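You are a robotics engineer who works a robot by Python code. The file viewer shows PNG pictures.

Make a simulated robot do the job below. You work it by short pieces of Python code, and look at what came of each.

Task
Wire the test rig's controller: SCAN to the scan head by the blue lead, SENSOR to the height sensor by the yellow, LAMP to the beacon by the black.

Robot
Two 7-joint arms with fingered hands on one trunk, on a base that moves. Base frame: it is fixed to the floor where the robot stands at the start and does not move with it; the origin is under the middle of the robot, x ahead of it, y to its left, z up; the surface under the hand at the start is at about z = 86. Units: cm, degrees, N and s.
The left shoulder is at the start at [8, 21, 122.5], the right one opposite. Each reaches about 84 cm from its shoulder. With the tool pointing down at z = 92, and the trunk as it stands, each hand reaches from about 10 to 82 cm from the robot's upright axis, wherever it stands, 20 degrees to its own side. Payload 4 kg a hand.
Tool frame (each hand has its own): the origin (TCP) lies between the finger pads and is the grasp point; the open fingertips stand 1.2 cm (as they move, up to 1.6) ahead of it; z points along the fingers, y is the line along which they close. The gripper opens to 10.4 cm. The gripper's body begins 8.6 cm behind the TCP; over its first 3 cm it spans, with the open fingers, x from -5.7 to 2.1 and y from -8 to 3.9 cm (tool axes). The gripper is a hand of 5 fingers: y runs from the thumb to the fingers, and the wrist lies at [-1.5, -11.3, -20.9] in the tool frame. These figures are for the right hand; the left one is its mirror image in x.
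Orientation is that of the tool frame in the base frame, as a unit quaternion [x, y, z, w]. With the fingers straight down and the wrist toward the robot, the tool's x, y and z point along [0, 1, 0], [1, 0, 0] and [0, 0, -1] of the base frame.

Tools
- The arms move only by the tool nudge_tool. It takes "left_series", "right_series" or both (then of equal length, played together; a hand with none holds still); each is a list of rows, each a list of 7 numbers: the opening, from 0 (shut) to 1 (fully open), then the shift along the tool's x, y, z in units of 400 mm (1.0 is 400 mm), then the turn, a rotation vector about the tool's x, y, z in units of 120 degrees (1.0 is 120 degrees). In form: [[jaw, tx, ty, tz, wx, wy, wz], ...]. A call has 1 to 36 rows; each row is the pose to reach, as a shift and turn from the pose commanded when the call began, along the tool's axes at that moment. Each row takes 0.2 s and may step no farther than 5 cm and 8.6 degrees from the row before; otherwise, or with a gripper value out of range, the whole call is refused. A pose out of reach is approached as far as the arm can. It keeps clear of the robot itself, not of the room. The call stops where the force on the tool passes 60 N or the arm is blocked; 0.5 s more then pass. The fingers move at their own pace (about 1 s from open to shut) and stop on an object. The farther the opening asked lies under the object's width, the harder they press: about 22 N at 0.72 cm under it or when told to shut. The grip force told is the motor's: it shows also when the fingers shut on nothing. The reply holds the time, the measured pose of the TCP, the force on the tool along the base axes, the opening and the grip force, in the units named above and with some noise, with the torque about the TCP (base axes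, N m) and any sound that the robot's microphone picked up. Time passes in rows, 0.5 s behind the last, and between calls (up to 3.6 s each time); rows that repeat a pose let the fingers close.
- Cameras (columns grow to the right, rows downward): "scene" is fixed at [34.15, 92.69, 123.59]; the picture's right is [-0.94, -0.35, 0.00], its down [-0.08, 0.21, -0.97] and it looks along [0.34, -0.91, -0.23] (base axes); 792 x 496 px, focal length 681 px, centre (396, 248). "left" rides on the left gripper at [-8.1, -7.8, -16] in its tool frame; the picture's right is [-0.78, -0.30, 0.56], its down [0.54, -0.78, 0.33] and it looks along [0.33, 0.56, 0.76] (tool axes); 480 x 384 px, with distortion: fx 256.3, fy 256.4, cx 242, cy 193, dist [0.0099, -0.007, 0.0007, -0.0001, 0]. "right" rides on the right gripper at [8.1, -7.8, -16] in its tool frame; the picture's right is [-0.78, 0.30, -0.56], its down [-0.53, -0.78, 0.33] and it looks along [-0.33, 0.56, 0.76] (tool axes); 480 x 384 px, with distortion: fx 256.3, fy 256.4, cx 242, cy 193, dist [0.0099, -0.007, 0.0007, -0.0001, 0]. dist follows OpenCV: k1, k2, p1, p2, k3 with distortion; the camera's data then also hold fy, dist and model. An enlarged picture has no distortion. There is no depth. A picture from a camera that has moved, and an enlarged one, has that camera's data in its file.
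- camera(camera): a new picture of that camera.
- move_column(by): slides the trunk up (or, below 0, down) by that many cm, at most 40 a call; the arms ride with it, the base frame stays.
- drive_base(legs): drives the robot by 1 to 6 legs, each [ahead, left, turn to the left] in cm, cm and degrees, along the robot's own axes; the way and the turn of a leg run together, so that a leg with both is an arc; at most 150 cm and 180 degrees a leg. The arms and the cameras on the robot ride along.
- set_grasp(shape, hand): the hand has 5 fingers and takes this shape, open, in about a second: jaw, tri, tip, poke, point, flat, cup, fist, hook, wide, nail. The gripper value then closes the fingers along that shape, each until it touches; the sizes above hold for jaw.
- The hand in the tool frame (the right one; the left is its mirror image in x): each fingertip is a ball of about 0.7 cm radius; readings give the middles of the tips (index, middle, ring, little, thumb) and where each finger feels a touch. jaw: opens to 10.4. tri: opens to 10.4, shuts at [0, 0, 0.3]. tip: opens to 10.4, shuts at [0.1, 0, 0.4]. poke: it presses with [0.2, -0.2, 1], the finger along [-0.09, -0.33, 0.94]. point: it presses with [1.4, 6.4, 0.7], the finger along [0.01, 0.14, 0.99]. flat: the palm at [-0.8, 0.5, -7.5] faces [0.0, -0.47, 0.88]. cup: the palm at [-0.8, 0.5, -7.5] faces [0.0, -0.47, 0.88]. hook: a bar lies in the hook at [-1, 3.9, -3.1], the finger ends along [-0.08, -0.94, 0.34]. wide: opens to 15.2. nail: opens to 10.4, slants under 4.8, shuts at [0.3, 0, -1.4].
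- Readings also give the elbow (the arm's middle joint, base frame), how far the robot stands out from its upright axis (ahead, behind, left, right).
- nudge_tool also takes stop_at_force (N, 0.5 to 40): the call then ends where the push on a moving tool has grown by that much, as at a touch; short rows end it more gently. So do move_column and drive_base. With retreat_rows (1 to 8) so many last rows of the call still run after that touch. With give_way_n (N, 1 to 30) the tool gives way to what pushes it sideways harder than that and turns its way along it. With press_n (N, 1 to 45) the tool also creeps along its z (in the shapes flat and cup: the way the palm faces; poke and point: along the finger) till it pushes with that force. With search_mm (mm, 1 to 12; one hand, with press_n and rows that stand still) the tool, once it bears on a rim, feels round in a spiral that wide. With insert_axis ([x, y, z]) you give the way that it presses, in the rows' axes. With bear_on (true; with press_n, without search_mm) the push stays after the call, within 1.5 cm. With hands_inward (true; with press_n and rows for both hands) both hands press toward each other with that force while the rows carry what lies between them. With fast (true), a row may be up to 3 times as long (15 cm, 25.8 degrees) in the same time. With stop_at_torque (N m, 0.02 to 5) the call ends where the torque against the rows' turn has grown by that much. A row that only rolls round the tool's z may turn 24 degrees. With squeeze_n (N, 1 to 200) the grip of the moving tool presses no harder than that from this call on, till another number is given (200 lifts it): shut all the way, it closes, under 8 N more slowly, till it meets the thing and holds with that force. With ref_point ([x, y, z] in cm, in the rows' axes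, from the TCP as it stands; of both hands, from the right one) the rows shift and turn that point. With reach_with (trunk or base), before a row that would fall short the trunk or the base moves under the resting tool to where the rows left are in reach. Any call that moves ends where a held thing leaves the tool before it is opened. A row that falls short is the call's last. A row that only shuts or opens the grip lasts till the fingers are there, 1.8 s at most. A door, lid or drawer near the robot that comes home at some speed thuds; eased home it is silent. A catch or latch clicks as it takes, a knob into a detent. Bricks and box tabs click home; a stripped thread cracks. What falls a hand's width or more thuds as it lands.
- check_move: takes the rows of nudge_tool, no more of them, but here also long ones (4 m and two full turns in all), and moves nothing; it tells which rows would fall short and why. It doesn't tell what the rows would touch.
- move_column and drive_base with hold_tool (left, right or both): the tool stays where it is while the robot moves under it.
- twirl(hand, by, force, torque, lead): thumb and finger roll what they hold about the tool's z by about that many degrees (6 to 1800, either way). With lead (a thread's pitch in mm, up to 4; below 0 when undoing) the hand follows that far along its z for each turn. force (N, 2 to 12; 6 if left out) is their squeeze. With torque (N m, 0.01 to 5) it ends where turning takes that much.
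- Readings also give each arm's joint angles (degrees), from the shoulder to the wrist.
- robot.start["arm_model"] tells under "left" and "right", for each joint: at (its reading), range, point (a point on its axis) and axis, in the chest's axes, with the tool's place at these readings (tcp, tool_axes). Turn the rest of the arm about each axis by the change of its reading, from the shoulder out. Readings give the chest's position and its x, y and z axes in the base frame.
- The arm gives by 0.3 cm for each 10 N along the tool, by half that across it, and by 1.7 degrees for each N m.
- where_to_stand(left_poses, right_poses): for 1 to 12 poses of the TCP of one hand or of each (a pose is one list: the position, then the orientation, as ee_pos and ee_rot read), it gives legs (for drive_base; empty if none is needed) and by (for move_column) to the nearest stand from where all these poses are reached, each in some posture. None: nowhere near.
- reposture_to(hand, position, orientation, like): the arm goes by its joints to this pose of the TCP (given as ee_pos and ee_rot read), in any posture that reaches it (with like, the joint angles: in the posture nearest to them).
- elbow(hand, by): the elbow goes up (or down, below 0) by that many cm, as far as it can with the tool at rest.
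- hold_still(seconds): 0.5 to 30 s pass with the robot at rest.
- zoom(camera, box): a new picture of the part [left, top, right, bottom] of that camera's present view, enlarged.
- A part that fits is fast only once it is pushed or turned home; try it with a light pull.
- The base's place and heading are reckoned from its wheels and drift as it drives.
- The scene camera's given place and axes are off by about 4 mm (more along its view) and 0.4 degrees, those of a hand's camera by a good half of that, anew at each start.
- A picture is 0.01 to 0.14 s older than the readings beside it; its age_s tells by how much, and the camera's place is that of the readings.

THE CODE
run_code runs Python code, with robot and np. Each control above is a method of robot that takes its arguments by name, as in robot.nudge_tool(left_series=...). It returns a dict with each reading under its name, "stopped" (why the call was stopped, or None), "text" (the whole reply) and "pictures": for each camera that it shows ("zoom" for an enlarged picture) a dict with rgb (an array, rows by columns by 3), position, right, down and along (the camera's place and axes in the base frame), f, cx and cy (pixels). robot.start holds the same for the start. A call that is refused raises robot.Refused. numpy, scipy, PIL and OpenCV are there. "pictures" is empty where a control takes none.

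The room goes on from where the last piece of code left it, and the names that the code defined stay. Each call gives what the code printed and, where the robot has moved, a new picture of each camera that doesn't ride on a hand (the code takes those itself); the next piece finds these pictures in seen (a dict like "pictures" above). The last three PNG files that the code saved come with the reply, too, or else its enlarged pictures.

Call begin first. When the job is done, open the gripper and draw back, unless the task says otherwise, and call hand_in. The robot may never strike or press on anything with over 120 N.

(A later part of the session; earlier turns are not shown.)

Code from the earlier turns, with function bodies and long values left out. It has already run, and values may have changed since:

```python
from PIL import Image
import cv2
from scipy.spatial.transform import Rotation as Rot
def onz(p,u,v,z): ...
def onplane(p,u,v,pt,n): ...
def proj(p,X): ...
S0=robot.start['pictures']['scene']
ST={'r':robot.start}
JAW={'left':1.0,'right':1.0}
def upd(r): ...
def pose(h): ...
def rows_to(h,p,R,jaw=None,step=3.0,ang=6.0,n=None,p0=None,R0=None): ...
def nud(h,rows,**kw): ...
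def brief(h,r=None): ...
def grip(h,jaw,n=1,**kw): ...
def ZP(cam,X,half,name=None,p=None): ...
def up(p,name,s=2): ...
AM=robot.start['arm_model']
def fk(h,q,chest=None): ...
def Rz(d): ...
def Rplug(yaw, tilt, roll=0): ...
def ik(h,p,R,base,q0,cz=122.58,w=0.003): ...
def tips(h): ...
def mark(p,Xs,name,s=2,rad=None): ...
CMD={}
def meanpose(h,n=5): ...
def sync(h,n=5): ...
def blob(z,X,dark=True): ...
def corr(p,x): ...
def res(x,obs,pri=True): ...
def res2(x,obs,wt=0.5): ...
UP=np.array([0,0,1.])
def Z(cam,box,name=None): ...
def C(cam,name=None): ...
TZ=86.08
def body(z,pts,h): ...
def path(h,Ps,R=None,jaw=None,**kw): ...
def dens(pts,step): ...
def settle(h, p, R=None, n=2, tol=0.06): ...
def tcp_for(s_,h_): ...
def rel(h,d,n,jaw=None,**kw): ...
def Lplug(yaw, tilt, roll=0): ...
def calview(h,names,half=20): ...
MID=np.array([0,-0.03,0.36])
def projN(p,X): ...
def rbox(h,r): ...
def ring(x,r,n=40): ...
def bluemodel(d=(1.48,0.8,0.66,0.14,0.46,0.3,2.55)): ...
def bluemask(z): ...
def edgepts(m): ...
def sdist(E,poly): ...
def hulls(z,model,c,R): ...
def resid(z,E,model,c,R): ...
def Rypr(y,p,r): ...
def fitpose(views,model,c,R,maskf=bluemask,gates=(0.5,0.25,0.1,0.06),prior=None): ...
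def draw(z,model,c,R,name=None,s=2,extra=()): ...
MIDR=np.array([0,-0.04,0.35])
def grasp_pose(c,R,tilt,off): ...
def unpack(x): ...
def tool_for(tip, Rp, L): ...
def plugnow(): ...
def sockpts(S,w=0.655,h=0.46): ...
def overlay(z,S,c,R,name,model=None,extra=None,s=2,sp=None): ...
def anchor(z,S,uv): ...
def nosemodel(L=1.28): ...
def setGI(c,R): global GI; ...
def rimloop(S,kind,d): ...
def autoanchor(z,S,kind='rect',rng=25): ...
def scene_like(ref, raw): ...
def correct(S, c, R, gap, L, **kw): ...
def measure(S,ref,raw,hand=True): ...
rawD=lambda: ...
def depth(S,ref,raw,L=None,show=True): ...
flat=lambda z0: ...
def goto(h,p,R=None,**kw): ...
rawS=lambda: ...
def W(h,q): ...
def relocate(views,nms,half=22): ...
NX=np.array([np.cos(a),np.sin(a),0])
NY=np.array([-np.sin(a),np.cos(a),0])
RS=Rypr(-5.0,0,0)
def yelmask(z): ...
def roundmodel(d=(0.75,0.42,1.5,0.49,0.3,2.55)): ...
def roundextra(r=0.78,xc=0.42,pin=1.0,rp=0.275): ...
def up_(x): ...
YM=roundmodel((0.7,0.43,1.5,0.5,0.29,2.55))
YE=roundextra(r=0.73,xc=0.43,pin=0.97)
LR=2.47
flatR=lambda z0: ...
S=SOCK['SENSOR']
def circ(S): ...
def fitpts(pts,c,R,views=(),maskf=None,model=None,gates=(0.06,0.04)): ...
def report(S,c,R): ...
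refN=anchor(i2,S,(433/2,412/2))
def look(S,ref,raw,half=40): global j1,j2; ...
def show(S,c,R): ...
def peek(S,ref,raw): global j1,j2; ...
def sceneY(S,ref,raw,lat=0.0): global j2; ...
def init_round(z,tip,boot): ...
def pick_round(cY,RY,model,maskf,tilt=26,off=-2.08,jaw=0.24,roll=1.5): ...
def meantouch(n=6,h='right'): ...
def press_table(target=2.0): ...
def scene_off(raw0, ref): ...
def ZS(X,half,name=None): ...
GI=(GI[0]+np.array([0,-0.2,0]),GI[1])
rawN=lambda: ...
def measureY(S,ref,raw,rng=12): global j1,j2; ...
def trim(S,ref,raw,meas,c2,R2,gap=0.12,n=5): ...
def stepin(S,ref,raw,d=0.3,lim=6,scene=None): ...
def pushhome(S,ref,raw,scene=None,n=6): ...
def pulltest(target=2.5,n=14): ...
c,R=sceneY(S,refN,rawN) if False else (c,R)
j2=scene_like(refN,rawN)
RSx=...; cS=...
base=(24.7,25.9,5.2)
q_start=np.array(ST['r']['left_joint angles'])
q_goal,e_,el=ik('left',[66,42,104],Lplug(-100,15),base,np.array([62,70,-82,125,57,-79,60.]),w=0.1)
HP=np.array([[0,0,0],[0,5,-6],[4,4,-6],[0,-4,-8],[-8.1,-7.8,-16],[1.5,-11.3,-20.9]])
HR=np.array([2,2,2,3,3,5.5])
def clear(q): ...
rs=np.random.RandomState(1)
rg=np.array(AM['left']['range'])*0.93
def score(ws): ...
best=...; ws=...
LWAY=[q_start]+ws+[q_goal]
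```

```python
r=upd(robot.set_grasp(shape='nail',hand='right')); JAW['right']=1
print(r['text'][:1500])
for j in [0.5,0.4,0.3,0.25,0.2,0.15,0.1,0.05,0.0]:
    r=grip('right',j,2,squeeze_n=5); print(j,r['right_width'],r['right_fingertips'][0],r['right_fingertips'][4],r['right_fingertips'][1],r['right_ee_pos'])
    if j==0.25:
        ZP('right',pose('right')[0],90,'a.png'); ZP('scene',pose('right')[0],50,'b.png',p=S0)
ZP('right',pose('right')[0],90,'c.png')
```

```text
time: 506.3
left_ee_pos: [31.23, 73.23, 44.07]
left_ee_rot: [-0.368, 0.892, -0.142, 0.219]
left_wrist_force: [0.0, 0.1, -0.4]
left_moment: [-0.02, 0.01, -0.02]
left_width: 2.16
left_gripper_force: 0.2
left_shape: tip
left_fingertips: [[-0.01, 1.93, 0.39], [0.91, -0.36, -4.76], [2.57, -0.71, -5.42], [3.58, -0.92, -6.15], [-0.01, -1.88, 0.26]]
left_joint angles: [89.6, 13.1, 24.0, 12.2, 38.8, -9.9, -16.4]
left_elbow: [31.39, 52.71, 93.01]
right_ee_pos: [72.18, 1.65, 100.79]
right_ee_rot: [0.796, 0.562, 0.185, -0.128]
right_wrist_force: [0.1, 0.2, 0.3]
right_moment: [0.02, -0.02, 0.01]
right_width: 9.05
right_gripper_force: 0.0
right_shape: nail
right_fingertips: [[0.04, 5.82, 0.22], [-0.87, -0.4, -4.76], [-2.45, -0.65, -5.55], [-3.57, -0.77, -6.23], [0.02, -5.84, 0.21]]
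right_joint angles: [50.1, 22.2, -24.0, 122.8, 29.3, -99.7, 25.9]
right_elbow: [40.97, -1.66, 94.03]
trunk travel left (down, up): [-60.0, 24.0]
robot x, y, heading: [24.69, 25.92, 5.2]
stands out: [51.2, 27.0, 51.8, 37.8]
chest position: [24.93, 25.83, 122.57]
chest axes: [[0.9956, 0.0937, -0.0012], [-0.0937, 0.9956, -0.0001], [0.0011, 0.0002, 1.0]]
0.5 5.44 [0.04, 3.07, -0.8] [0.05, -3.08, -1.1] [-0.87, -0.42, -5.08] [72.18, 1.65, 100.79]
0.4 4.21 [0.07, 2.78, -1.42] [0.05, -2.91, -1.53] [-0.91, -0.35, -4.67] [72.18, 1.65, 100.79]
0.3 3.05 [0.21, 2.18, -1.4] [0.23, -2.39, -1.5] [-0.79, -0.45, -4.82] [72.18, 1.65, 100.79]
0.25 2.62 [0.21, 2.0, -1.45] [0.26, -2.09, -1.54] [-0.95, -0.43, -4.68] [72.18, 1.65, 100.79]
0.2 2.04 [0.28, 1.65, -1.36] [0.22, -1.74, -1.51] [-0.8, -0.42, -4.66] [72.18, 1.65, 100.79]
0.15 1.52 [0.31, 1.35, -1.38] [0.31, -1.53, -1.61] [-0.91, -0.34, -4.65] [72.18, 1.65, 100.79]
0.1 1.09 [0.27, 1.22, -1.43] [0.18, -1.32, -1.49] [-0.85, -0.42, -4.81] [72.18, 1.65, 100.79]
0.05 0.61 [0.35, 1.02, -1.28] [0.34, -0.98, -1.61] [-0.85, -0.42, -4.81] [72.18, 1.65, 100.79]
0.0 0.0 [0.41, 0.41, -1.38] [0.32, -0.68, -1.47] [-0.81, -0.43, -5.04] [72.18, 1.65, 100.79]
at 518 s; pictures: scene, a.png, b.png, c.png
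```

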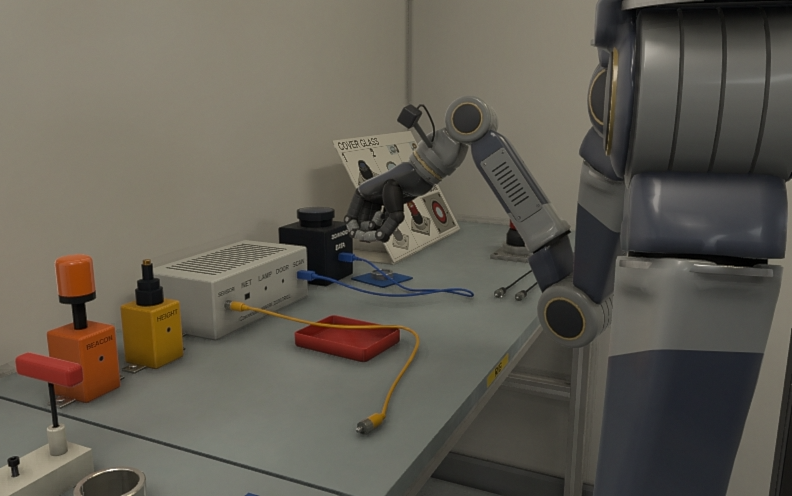

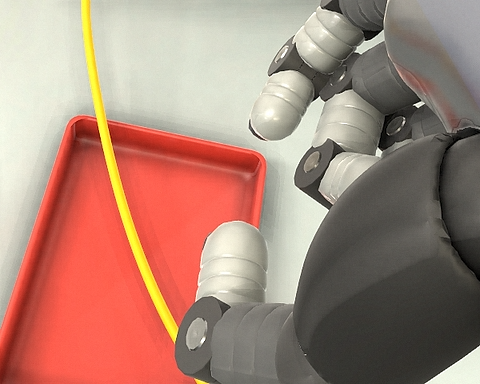

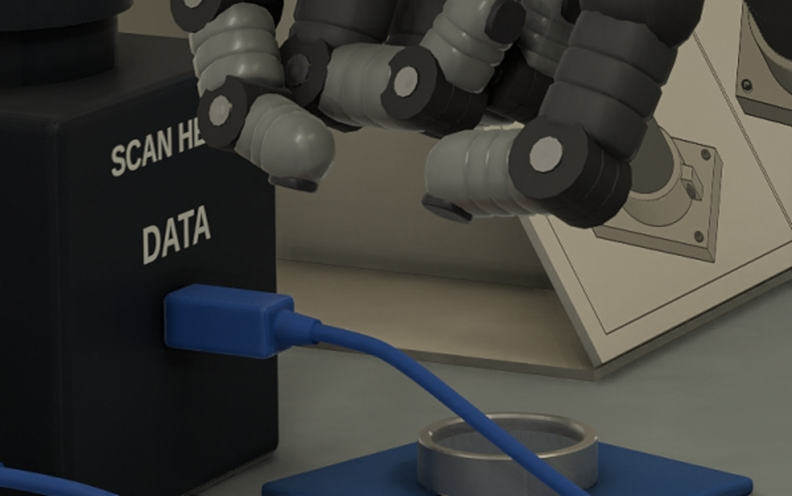

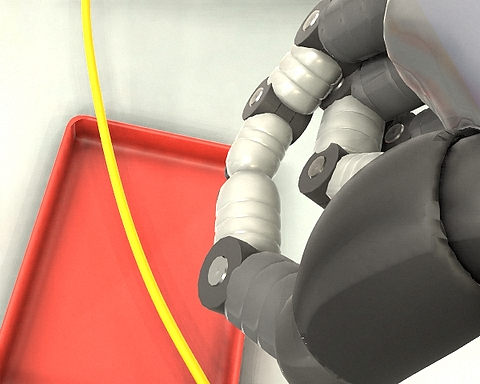

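```python
print([ (m if np.ndim(m)==0 else np.round(np.array(m).min(0),2), np.round(np.array(m).max(0),2)) for m in YM])
grip('right',0.22,2)
base=ST['r']['robot x, y, heading']; q0=np.array(ST['r']['right_joint angles'])
print(AM['right']['range'])
for cz in (122.58,130,137):
    for pos,yaw in (((61.2,24.5,86),75),((63,22,92),60),((72,18,92),20),((90,19.7,90),-5)):
        q,e,el=ik('right',pos,Rplug(yaw,24),base,q0,cz=cz); print(cz,pos,yaw,q.round(0),round(e,2),el.round(0))
z=ZP('scene',np.array([61.7,26.5,86.8]),40,'a.png',p=S0)
```

```text
[(array([-1.5, -0.7, -0.7]), array([0.43, 0.7 , 0.7 ])), (array([-2.55, -0.5 , -0.5 ]), array([-1.5,  0.5,  0.5]))]
[[-107.0, 107.0], [-66.0, 124.0], [-147.0, 147.0], [2.0, 147.0], [-164.0, 164.0], [-115.0, 115.0], [-172.0, 172.0]]
122.58 (61.2, 24.5, 86) 75 [ 12. -22. -38. 122. -23. -62.  50.] 0.0 [22.  6. 95.]
122.58 (63, 22, 92) 60 [ 41. -21. -68. 128. -37. -77.  56.] 0.0 [24. 11. 95.]
122.58 (72, 18, 92) 20 [-66.  20.  39. 104. -54. -98.  91.] 0.0 [36. 15. 94.]
122.58 (90, 19.7, 90) -5 [-37.  60.  40.  38. -77. -87. 122.] 0.0 [ 52.  23. 106.]
130 (61.2, 24.5, 86) 75 [  8. -24. -30. 110. -23. -46.  53.] 0.0 [ 20.   5. 103.]
130 (63, 22, 92) 60 [ 18. -22. -43. 118. -36. -63.  67.] 0.0 [ 22.   7. 103.]
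130 (72, 18, 92) 20 [-41.  10.   8.  96. -44. -95. 107.] 0.0 [ 36.   8. 100.]
130 (90, 19.7, 90) -5 [-29.  57.  21.  24. -62. -84. 135.] 0.0 [ 54.  20. 112.]
137 (61.2, 24.5, 86) 75 [ 14. -24. -31.  96. -25. -33.  54.] 0.0 [ 20.   7. 110.]
137 (63, 22, 92) 60 [ 13. -23. -36. 106. -38. -50.  73.] 0.0 [ 21.   6. 110.]
137 (72, 18, 92) 20 [-21.   7. -14.  86. -41. -87. 119.] 0.0 [ 36.   6. 107.]
137 (90, 19.7, 90) -5 [-23.  61. -34.   2. -11. -74. 150.] 0.69 [ 57.  17. 121.]
at 519 s; pictures: scene, a.png
```

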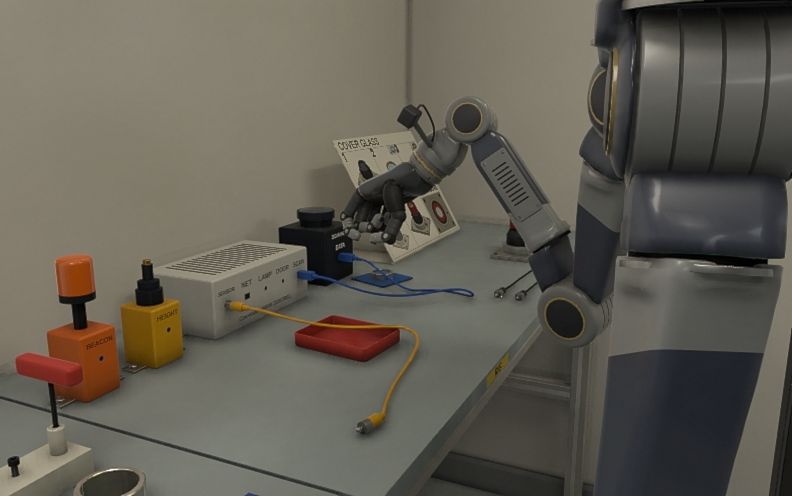

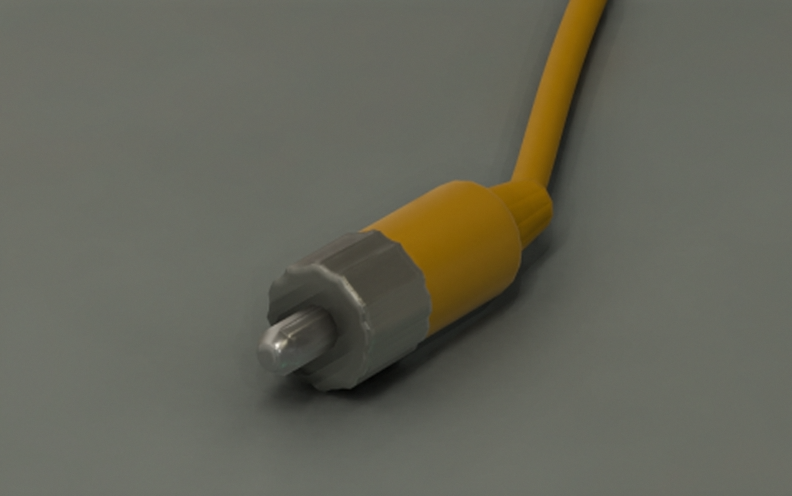

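```python
r=upd(robot.move_column(by=7)); r=upd(robot.elbow(hand='right',by=5)); sync('right'); print(r['right_joint angles'],r['right_elbow'],pose('right')[0])
goto('right',(68,14,100),Rplug(70,24),quiet=True); print(ST['r']['right_joint angles'],ST['r']['right_elbow'])
goto('right',(61.2,24.5,92),Rplug(75,24),hold=3,quiet=True); print(ST['r']['right_joint angles'],ST['r']['right_elbow'])
p=C('right','b.png'); z=ZP('right',np.array([61.7,26.5,86.8]),45,p=p); up(z,'a.png') if False else Image.fromarray(cv2.resize(z['rgb'],None,fx=2,fy=2,interpolation=cv2.INTER_CUBIC)).save('a.png')
```

```text
[82.9, 39.2, -65.8, 122.7, 43.0, -85.5, 44.7] [36.6, -12.53, 105.91] [ 72.07   1.72 107.88]
[91.7, 21.6, -106.1, 129.1, 7.1, -80.5, 58.6] [33.54, -5.9, 102.01]
[79.3, 28.4, -135.4, 121.1, -15.8, -74.7, 93.7] [37.56, -9.44, 103.67]
at 528 s; pictures: scene, b.png, a.png
```

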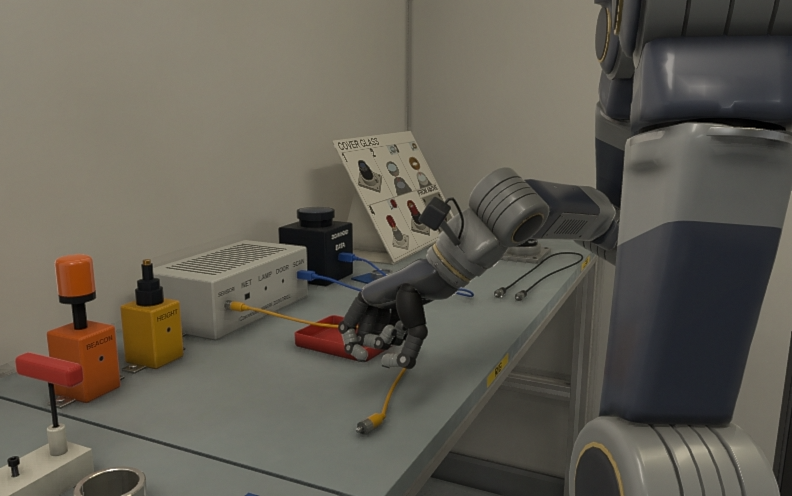

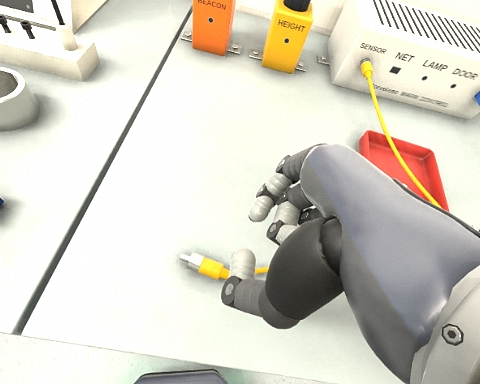

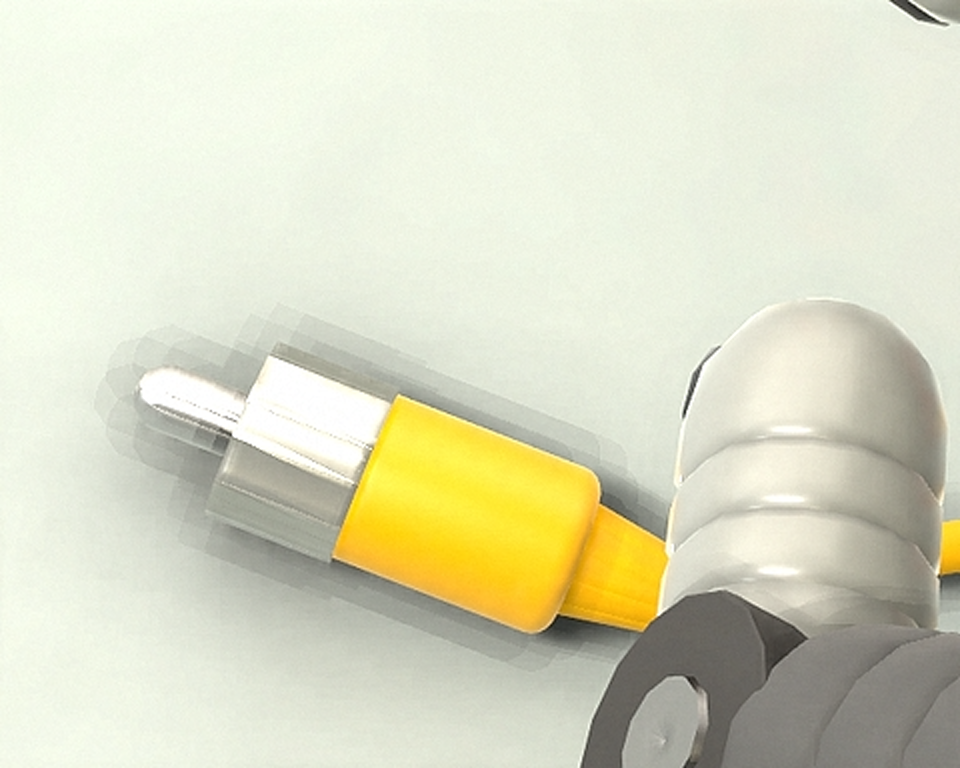

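```python
A=onz(z,140/2,385/2,TZ+0.71); B=onz(z,575/2,552/2,TZ+0.71); d=(A-B)/np.linalg.norm(A-B); print(np.linalg.norm(A-B))
cY=B+d*1.5; RY=Rypr(np.degrees(np.arctan2(d[1],d[0])),0,0)
cY,RY=fitpose([z],YM,cY,RY,maskf=yelmask,gates=(0.3,0.15,0.07,0.04),prior=flatR(TZ+0.71))
draw(z,YM,cY,RY,'a.png',extra=YE)
F=[]
for i in range(6):
    r=upd(robot.hold_still(seconds=0.5)); F.append([r['right_fingertips'][0],r['right_fingertips'][4]])
print(np.mean(F,0), r['right_width'])
```

```text
3.88543927265266
fit [60.73 26.98 86.79] ypr [74.86 -0.75 -0.82] n [191] rms 0.009
[[ 0.19  1.89 -1.46]
 [ 0.31 -1.93 -1.44]] 2.3
at 531 s; pictures: scene, a.png
```

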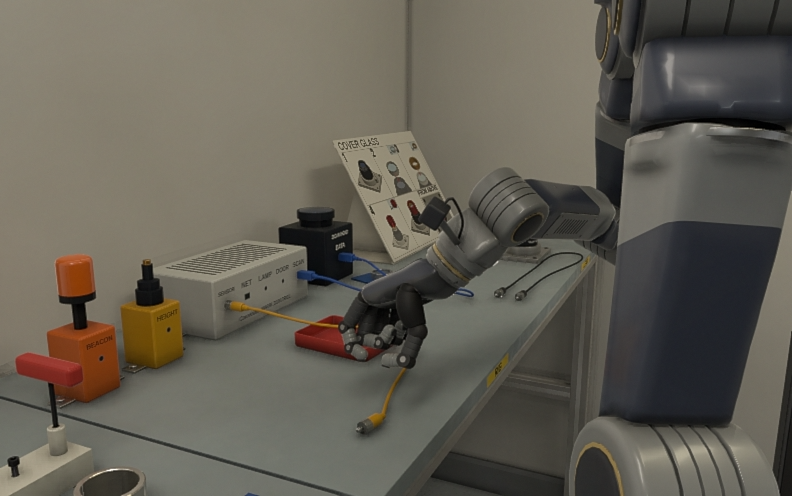

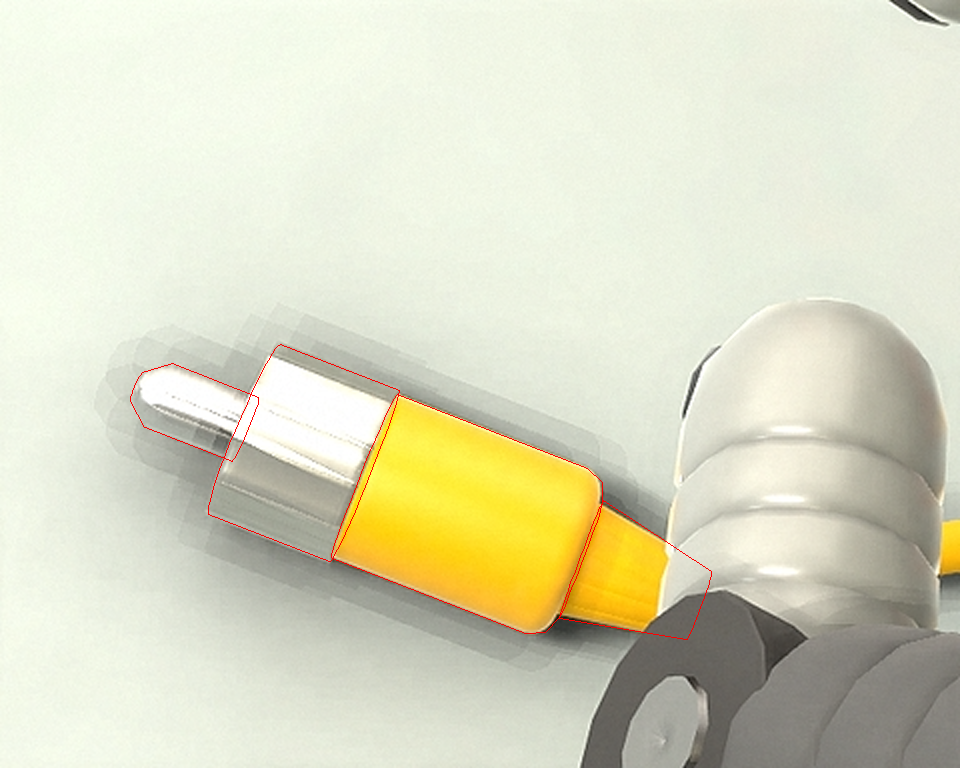

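```python
MIDT=MIDR.copy(); MIDN=np.array([0.29,-0.05,-1.45]); MIDR=MIDN.copy()
cY,RY=pick_round(cY,RY,YM,yelmask,tilt=24,off=-2.08,jaw=0.22,roll=0)
brief('right'); print(ST['r']['right_joint angles'])
```

```text
fit [60.7  27.   86.79] ypr [75.18 -1.45 -0.16] n [243] rms 0.012
pinch off [0.28 0.01 0.  ]
fit [60.8  26.93 86.79] ypr [74.62 -0.47 -0.1 ] n [243] rms 0.009
pinch off [-0.13  0.18  0.  ]
fit [60.76 26.93 86.79] ypr [74.9  -0.94  0.34] n [244] rms 0.01
pinch off [0.06 0.04 0.  ]
right pos [60.51, 25.33, 85.45] F [1.8, 0.0, 0.7] M [0.03, 0.05, -0.03] w 2.41 g 0.1 stop: stopped in row 17 (right hand): the force on the tool changed by as much as was asked; the commanded pose now lies on the row's line, as far along as the tool got
  ERR [0.08 0.22 0.51] 0.2
[[-0.33, 2.24, -0.77], None, None, None, [-0.2, -2.22, -0.81]] tips z [0.77 0.87]
fit [60.76 27.01 86.79] ypr [74.67 -0.77 -0.25] n [250] rms 0.009
pinch [-2.02 -0.15  0.1 ]
right pos [60.51, 25.33, 85.45] F [1.8, 0.0, 0.7] M [0.03, 0.05, -0.03] w 2.41 g 0.1 stop: stopped in row 17 (right hand): the force on the tool changed by as much as was asked; the commanded pose now lies on the row's line, as far along as the tool got
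[72.3, 32.2, -140.6, 110.0, -21.3, -67.7, 110.1]
at 540 s; pictures: scene, a.png, b.png
```

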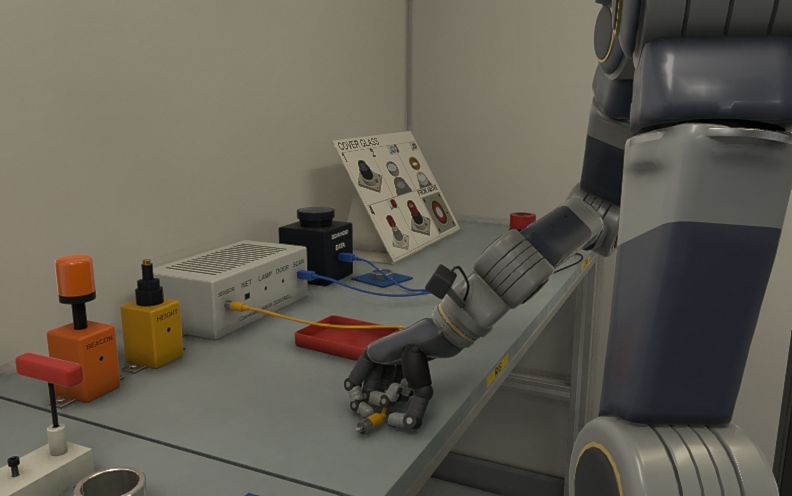

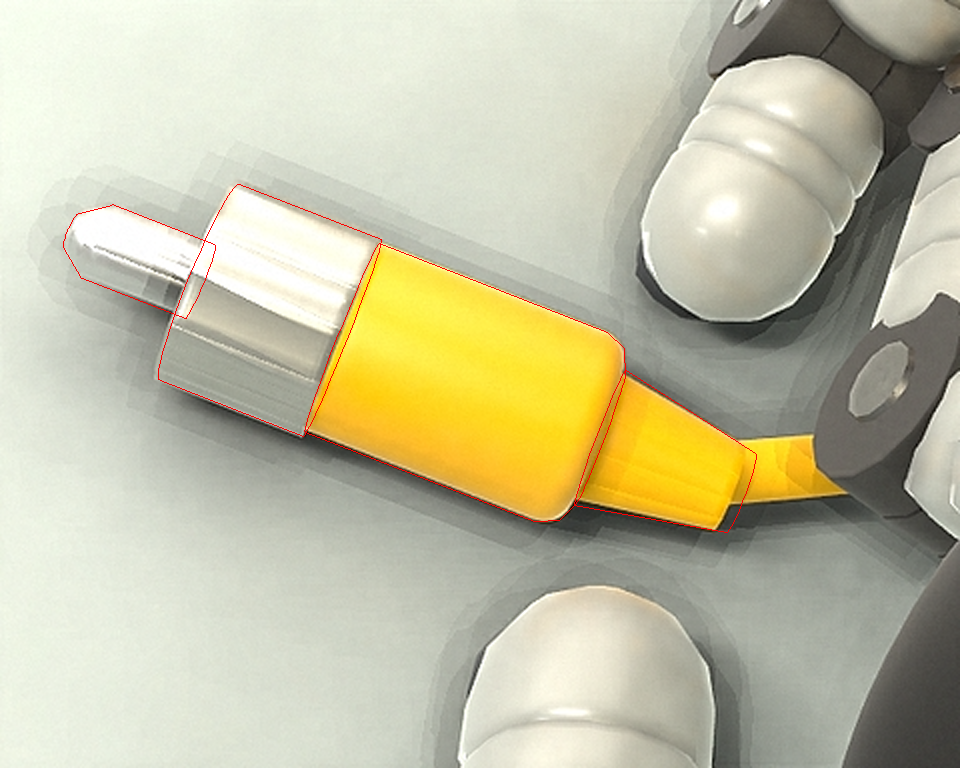

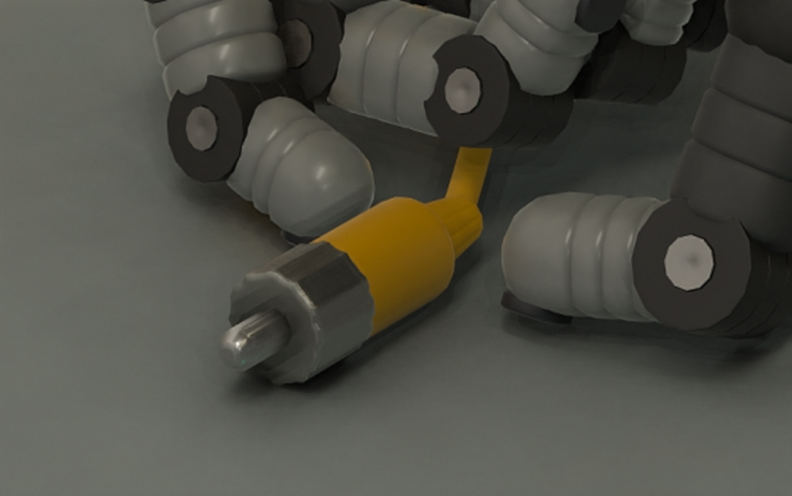

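```python
press_table(2.0)
r=grip('right',0.0,2,squeeze_n=5); brief('right'); meantouch(4)
z=ZP('right',cY-RY[:,0]*0.5,48); c1,R1=fitpose([z],YM,cY,RY,maskf=yelmask,gates=(0.35,0.15,0.07,0.04),prior=flatR(TZ+0.71)); draw(z,YM,c1,R1,'a.png',extra=YE)
ZP('scene',cY+[0,0,0.5],45,'b.png',p=S0); print(tips('right')[[0,4],2]-TZ)
```

```text
Fz 2.54 [[-0.3, 1.75, -0.82], None, None, None, [-0.15, -2.25, -0.75]] tips z [0.67 0.9 ]
right pos [60.5, 25.31, 85.5] F [0.7, -0.6, 3.5] M [-0.02, -0.02, 0.03] w 0.54 g 5.2 stop: None
touch [ 0.46  0.52 -1.  ] [ 0.71 -0.68 -0.97] tips [0.35, 0.85, -1.4] [0.31, -1.32, -1.54] w 0.5 g 3.4
fit [60.68 27.05 86.79] ypr [73.28 -1.67  0.24] n [208] rms 0.014
[0.78 0.89]
at 544 s; pictures: scene, a.png, b.png
```

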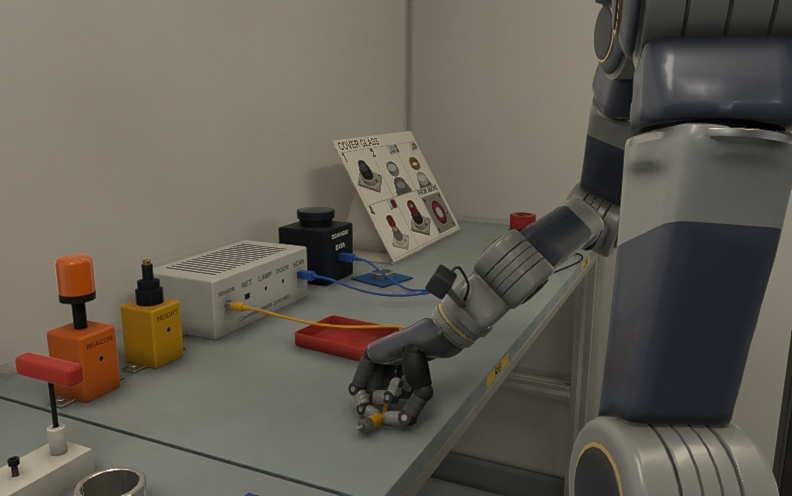

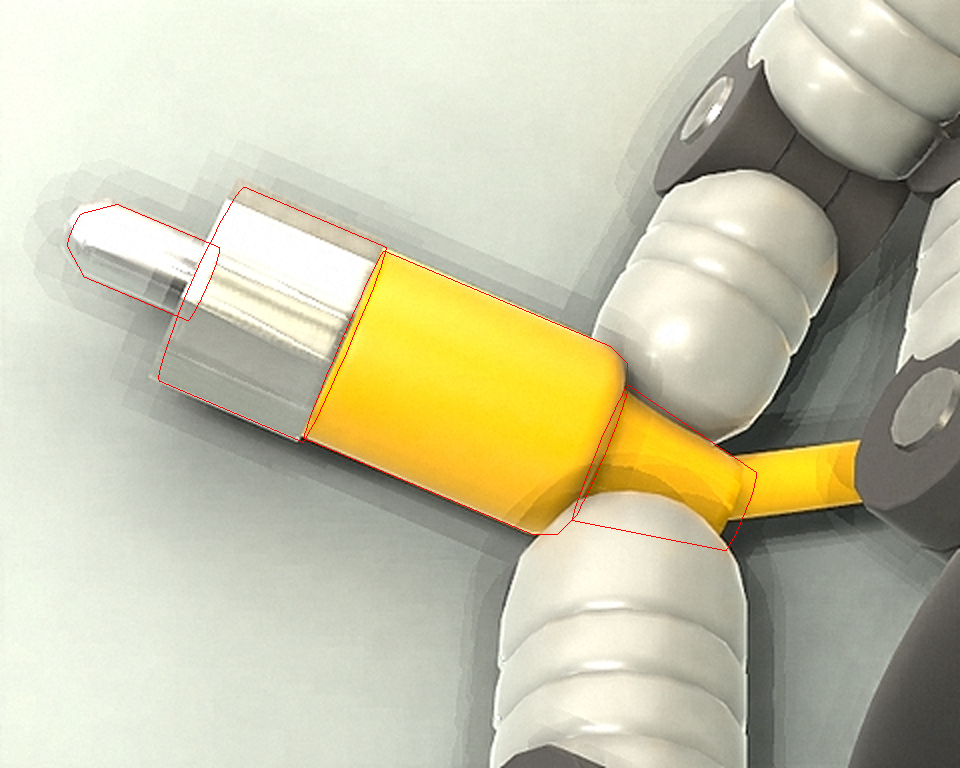

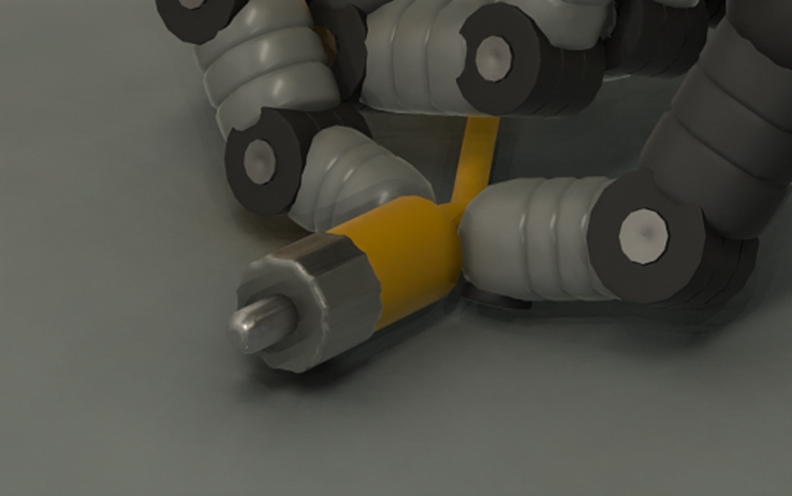

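```python
goto('right',CMD['right'][0]+1.2*UP,step=0.4,hold=2,quiet=True); brief('right'); meantouch(3)
ZP('scene',cY+[0,0,1],45,'a.png',p=S0)
r=grip('right',0.0,4,squeeze_n=10); brief('right'); meantouch(4); print([l for l in r['text'].split('\n') if ':' not in l or 'squeez' in l])
ZP('scene',cY+[0,0,1],45,'b.png',p=S0)
z=ZP('right',cY-RY[:,0]*0.5+UP,48); c1,R1=fitpose([z],YM,c1+UP,R1,maskf=yelmask,gates=(0.35,0.15,0.07,0.04)); draw(z,YM,c1,R1,'c.png',extra=YE)
```

```text
right pos [60.51, 25.29, 86.44] F [-0.3, 0.5, 0.3] M [0.0, 0.0, -0.01] w 0.48 g 3.1 stop: None
touch [ 0.62  0.29 -1.1 ] [ 0.72 -0.72 -0.97] tips [0.42, 0.85, -1.26] [0.31, -1.32, -1.54] w 0.48 g 3.1
right pos [60.51, 25.29, 86.43] F [0.1, 0.7, -0.4] M [-0.02, 0.01, -0.01] w 0.42 g 4.5 stop: None
touch [ 0.73  0.31 -0.9 ] [ 0.62 -0.83 -0.97] tips [0.42, 0.85, -1.26] [0.17, -1.32, -1.49] w 0.42 g 4.3
[]
fit [60.59 26.94 87.83] ypr [ 76.18  -3.11 -14.27] n [209] rms 0.01
at 550 s; pictures: scene, a.png, b.png, c.png
```

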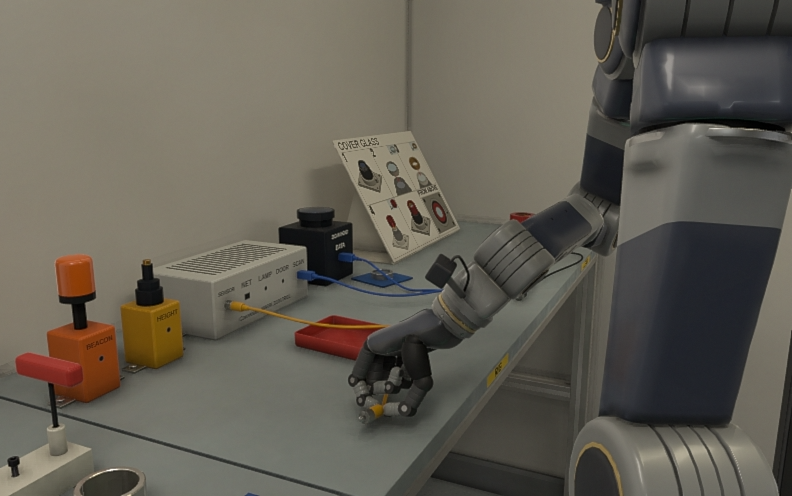

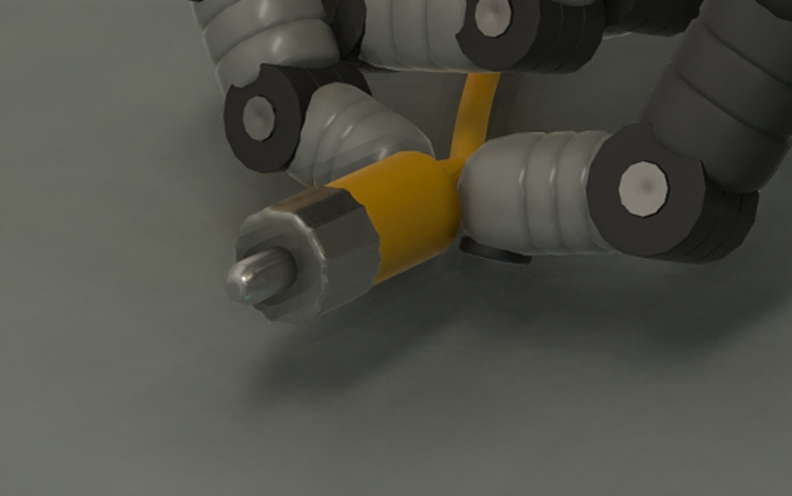

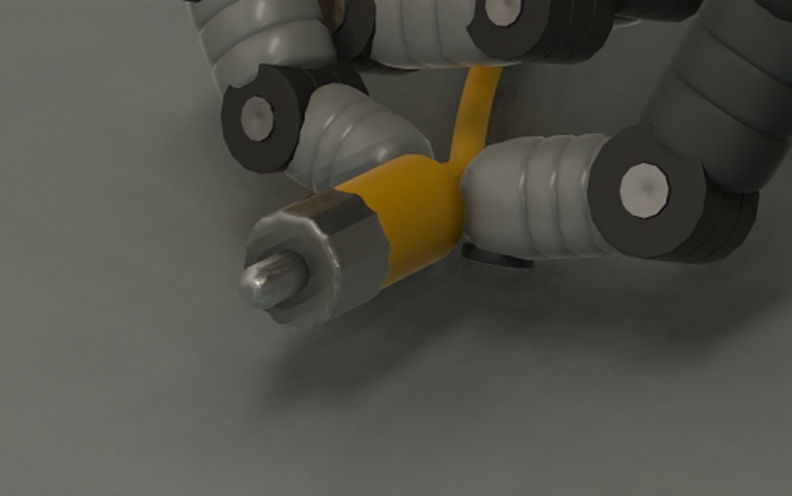

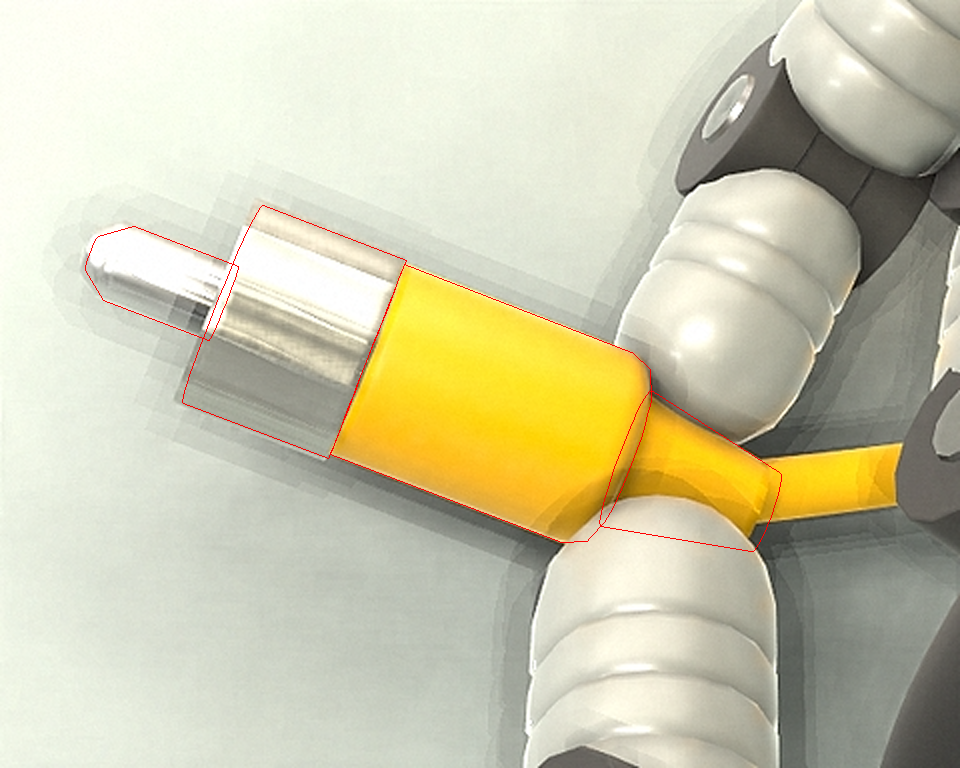

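```python
for s in (14,20):
    r=grip('right',0.0,6,squeeze_n=s); brief('right'); meantouch(4)
    ZP('scene',cY+[0,0,1],45,'a.png' if s==14 else 'b.png',p=S0)
print(r['text'][-900:])
z=ZP('right',cY-RY[:,0]*0.5+UP,48); c1,R1=fitpose([z],YM,c1,R1,maskf=yelmask,gates=(0.35,0.15,0.07,0.04)); draw(z,YM,c1,R1,'c.png',extra=YE)
```

```text
right pos [60.51, 25.29, 86.43] F [-0.4, 0.4, 0.5] M [0.0, -0.04, 0.03] w 0.29 g 7.0 stop: None
touch [ 0.61  0.2  -1.16] [ 0.66 -0.69 -1.04] tips [0.42, 0.75, -1.32] [0.37, -1.18, -1.49] w 0.29 g 6.2
right pos [60.51, 25.29, 86.43] F [-0.2, -1.1, -0.2] M [0.02, 0.01, -0.03] w 0.29 g 8.6 stop: None
touch [ 0.49  0.24 -1.3 ] [ 0.36 -0.59 -1.31] tips [0.46, 0.56, -1.37] [0.25, -1.14, -1.55] w 0.29 g 9.8
]
left_elbow: [31.25, 52.69, 99.88]
right_ee_pos: [60.51, 25.29, 86.43]
right_ee_rot: [0.777, 0.595, 0.164, -0.128]
right_wrist_force: [-0.2, -1.1, -0.2]
right_mean force: [0.05, 0.0, -0.01]
right_moment: [0.02, 0.01, -0.03]
right_width: 0.29
right_gripper_force: 8.6
right_shape: nail
right_fingertips: [[0.46, 0.56, -1.37], [-0.85, -0.22, -5.78], [-2.5, -0.48, -6.53], [-3.72, -0.44, -7.07], [0.25, -1.14, -1.55]]
right_touch: [[0.58, 0.18, -1.3], -, -, -, [0.4, -0.62, -1.33]]
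right_joint angles: [72.2, 32.5, -139.8, 112.0, -20.3, -69.1, 108.7]
right_elbow: [40.53, -10.64, 105.31]
right joints allow a turn about the tool's z of: [130.0, -350.0]
trunk travel left (down, up): [-67.1, 16.9]
robot x, y, heading: [24.69, 25.92, 5.2]
stands out: [40.2, 27.0, 51.8, 44.9]
chest position: [24.99, 26.01, 129.6]
chest axes: [[0.9956, 0.0937, -0.001], [-0.0937, 0.9956, -0.0004], [0.0009, 0.0005, 1.0]]
fit [60.57 26.9  87.9 ] ypr [ 76.25  -2.93 -15.55] n [178] rms 0.015
at 556 s; pictures: scene, a.png, b.png, c.png
```

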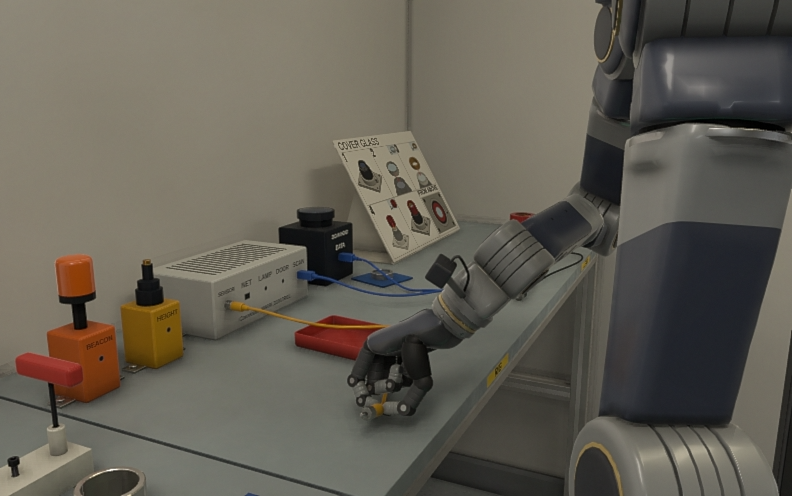

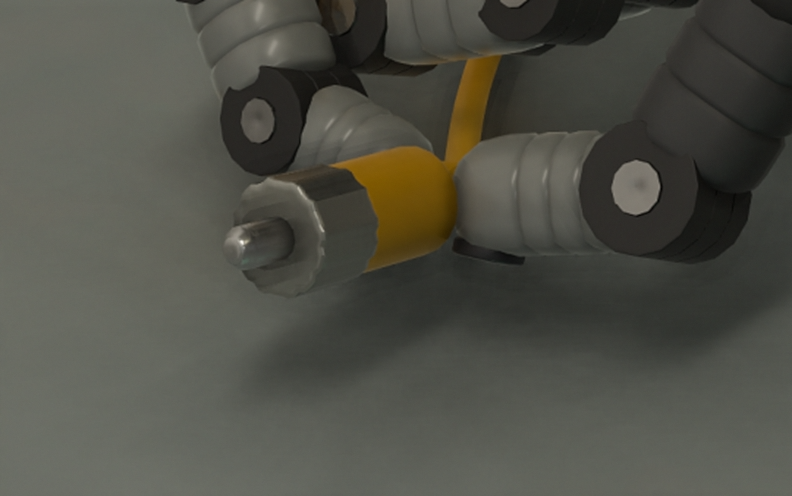

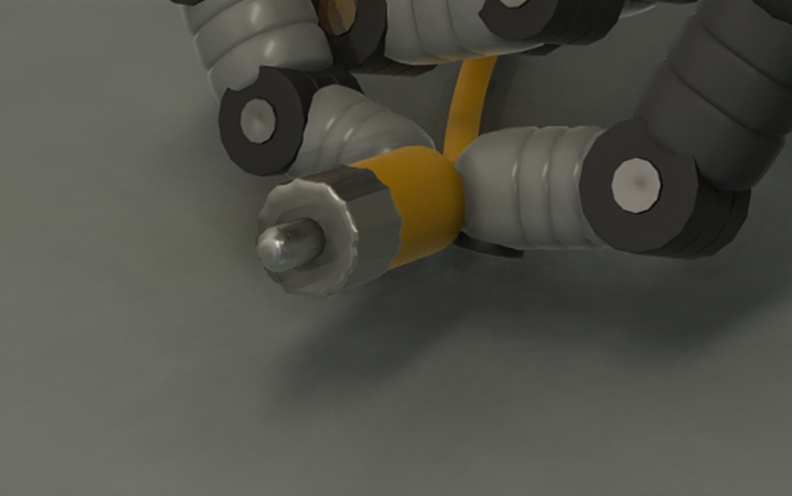

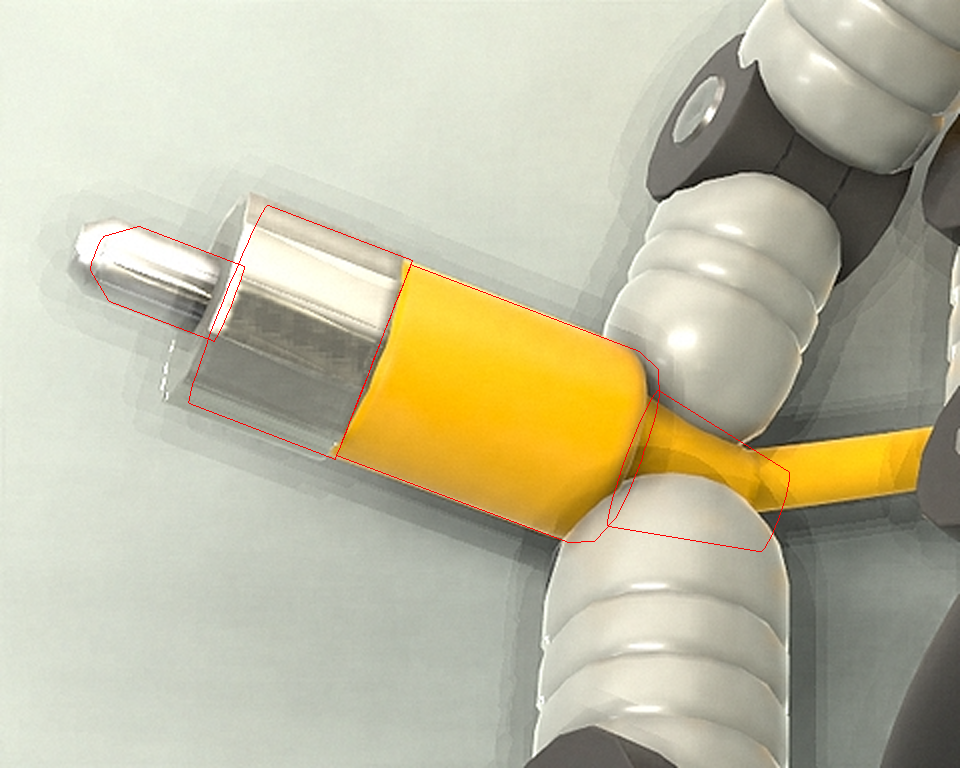

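```python
upd(robot.hold_still(seconds=3)); brief('right')
z=ZP('right',c1-RY[:,0]*0.5,48)
c2,R2=fitpose([z],YM,c1+[-0.15,0.05,0.2],Rypr(82,-10,0),maskf=yelmask,gates=(0.2,0.1,0.05,0.03),prior=lambda cc,RR_:np.r_[RR_[2,1],1.0*(cc[2]-88.05)]); draw(z,YM,c2,R2,'c.png',extra=YE)
setGI(c2,R2); print(GI[0],Rot.from_matrix(GI[1]).as_euler('ZYX',degrees=True))
goto('right',CMD['right'][0]+[1,-1,4],step=1.0,quiet=True); print(ST['r']['right_joint angles'],ST['r']['right_elbow'])
goto('right',(68,20,91),Rplug(45,20),step=1.2,ang=4,quiet=True); print(ST['r']['right_joint angles'],ST['r']['right_elbow']); brief('right')
goto('right',(76,20,91),Rplug(10,18),step=1.2,ang=4,hold=2,quiet=True); print(ST['r']['right_joint angles'],ST['r']['right_elbow']); brief('right')
C('right','a.png');
```

```text
right pos [60.51, 25.29, 86.43] F [-0.1, -0.1, -0.3] M [0.04, 0.0, -0.01] w 0.29 g 8.8 stop: None
fit [60.51 26.9  87.99] ypr [76.38 -2.85  0.21] n [165] rms 0.012
[ 2.06 -0.42 -0.79] [  -1.56  -21.15 -179.37]
[72.1, 34.2, -134.1, 119.0, -14.7, -73.3, 102.2] [40.41, -11.2, 105.58]
[65.8, 11.1, -109.0, 109.2, -28.2, -90.1, 98.4] [36.37, -0.95, 100.27]
right pos [67.82, 19.98, 90.91] F [-0.5, -0.1, 0.0] M [0.02, 0.01, 0.01] w 0.29 g 9.3 stop: None
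[105.6, -41.9, -108.3, 79.1, -77.6, -78.8, 99.3] [36.49, 25.52, 106.76]
right pos [75.94, 20.0, 90.87] F [-0.4, 0.5, -0.5] M [0.0, 0.0, -0.02] w 0.11 g 9.2 stop: None
at 565 s; pictures: scene, c.png, a.png
```

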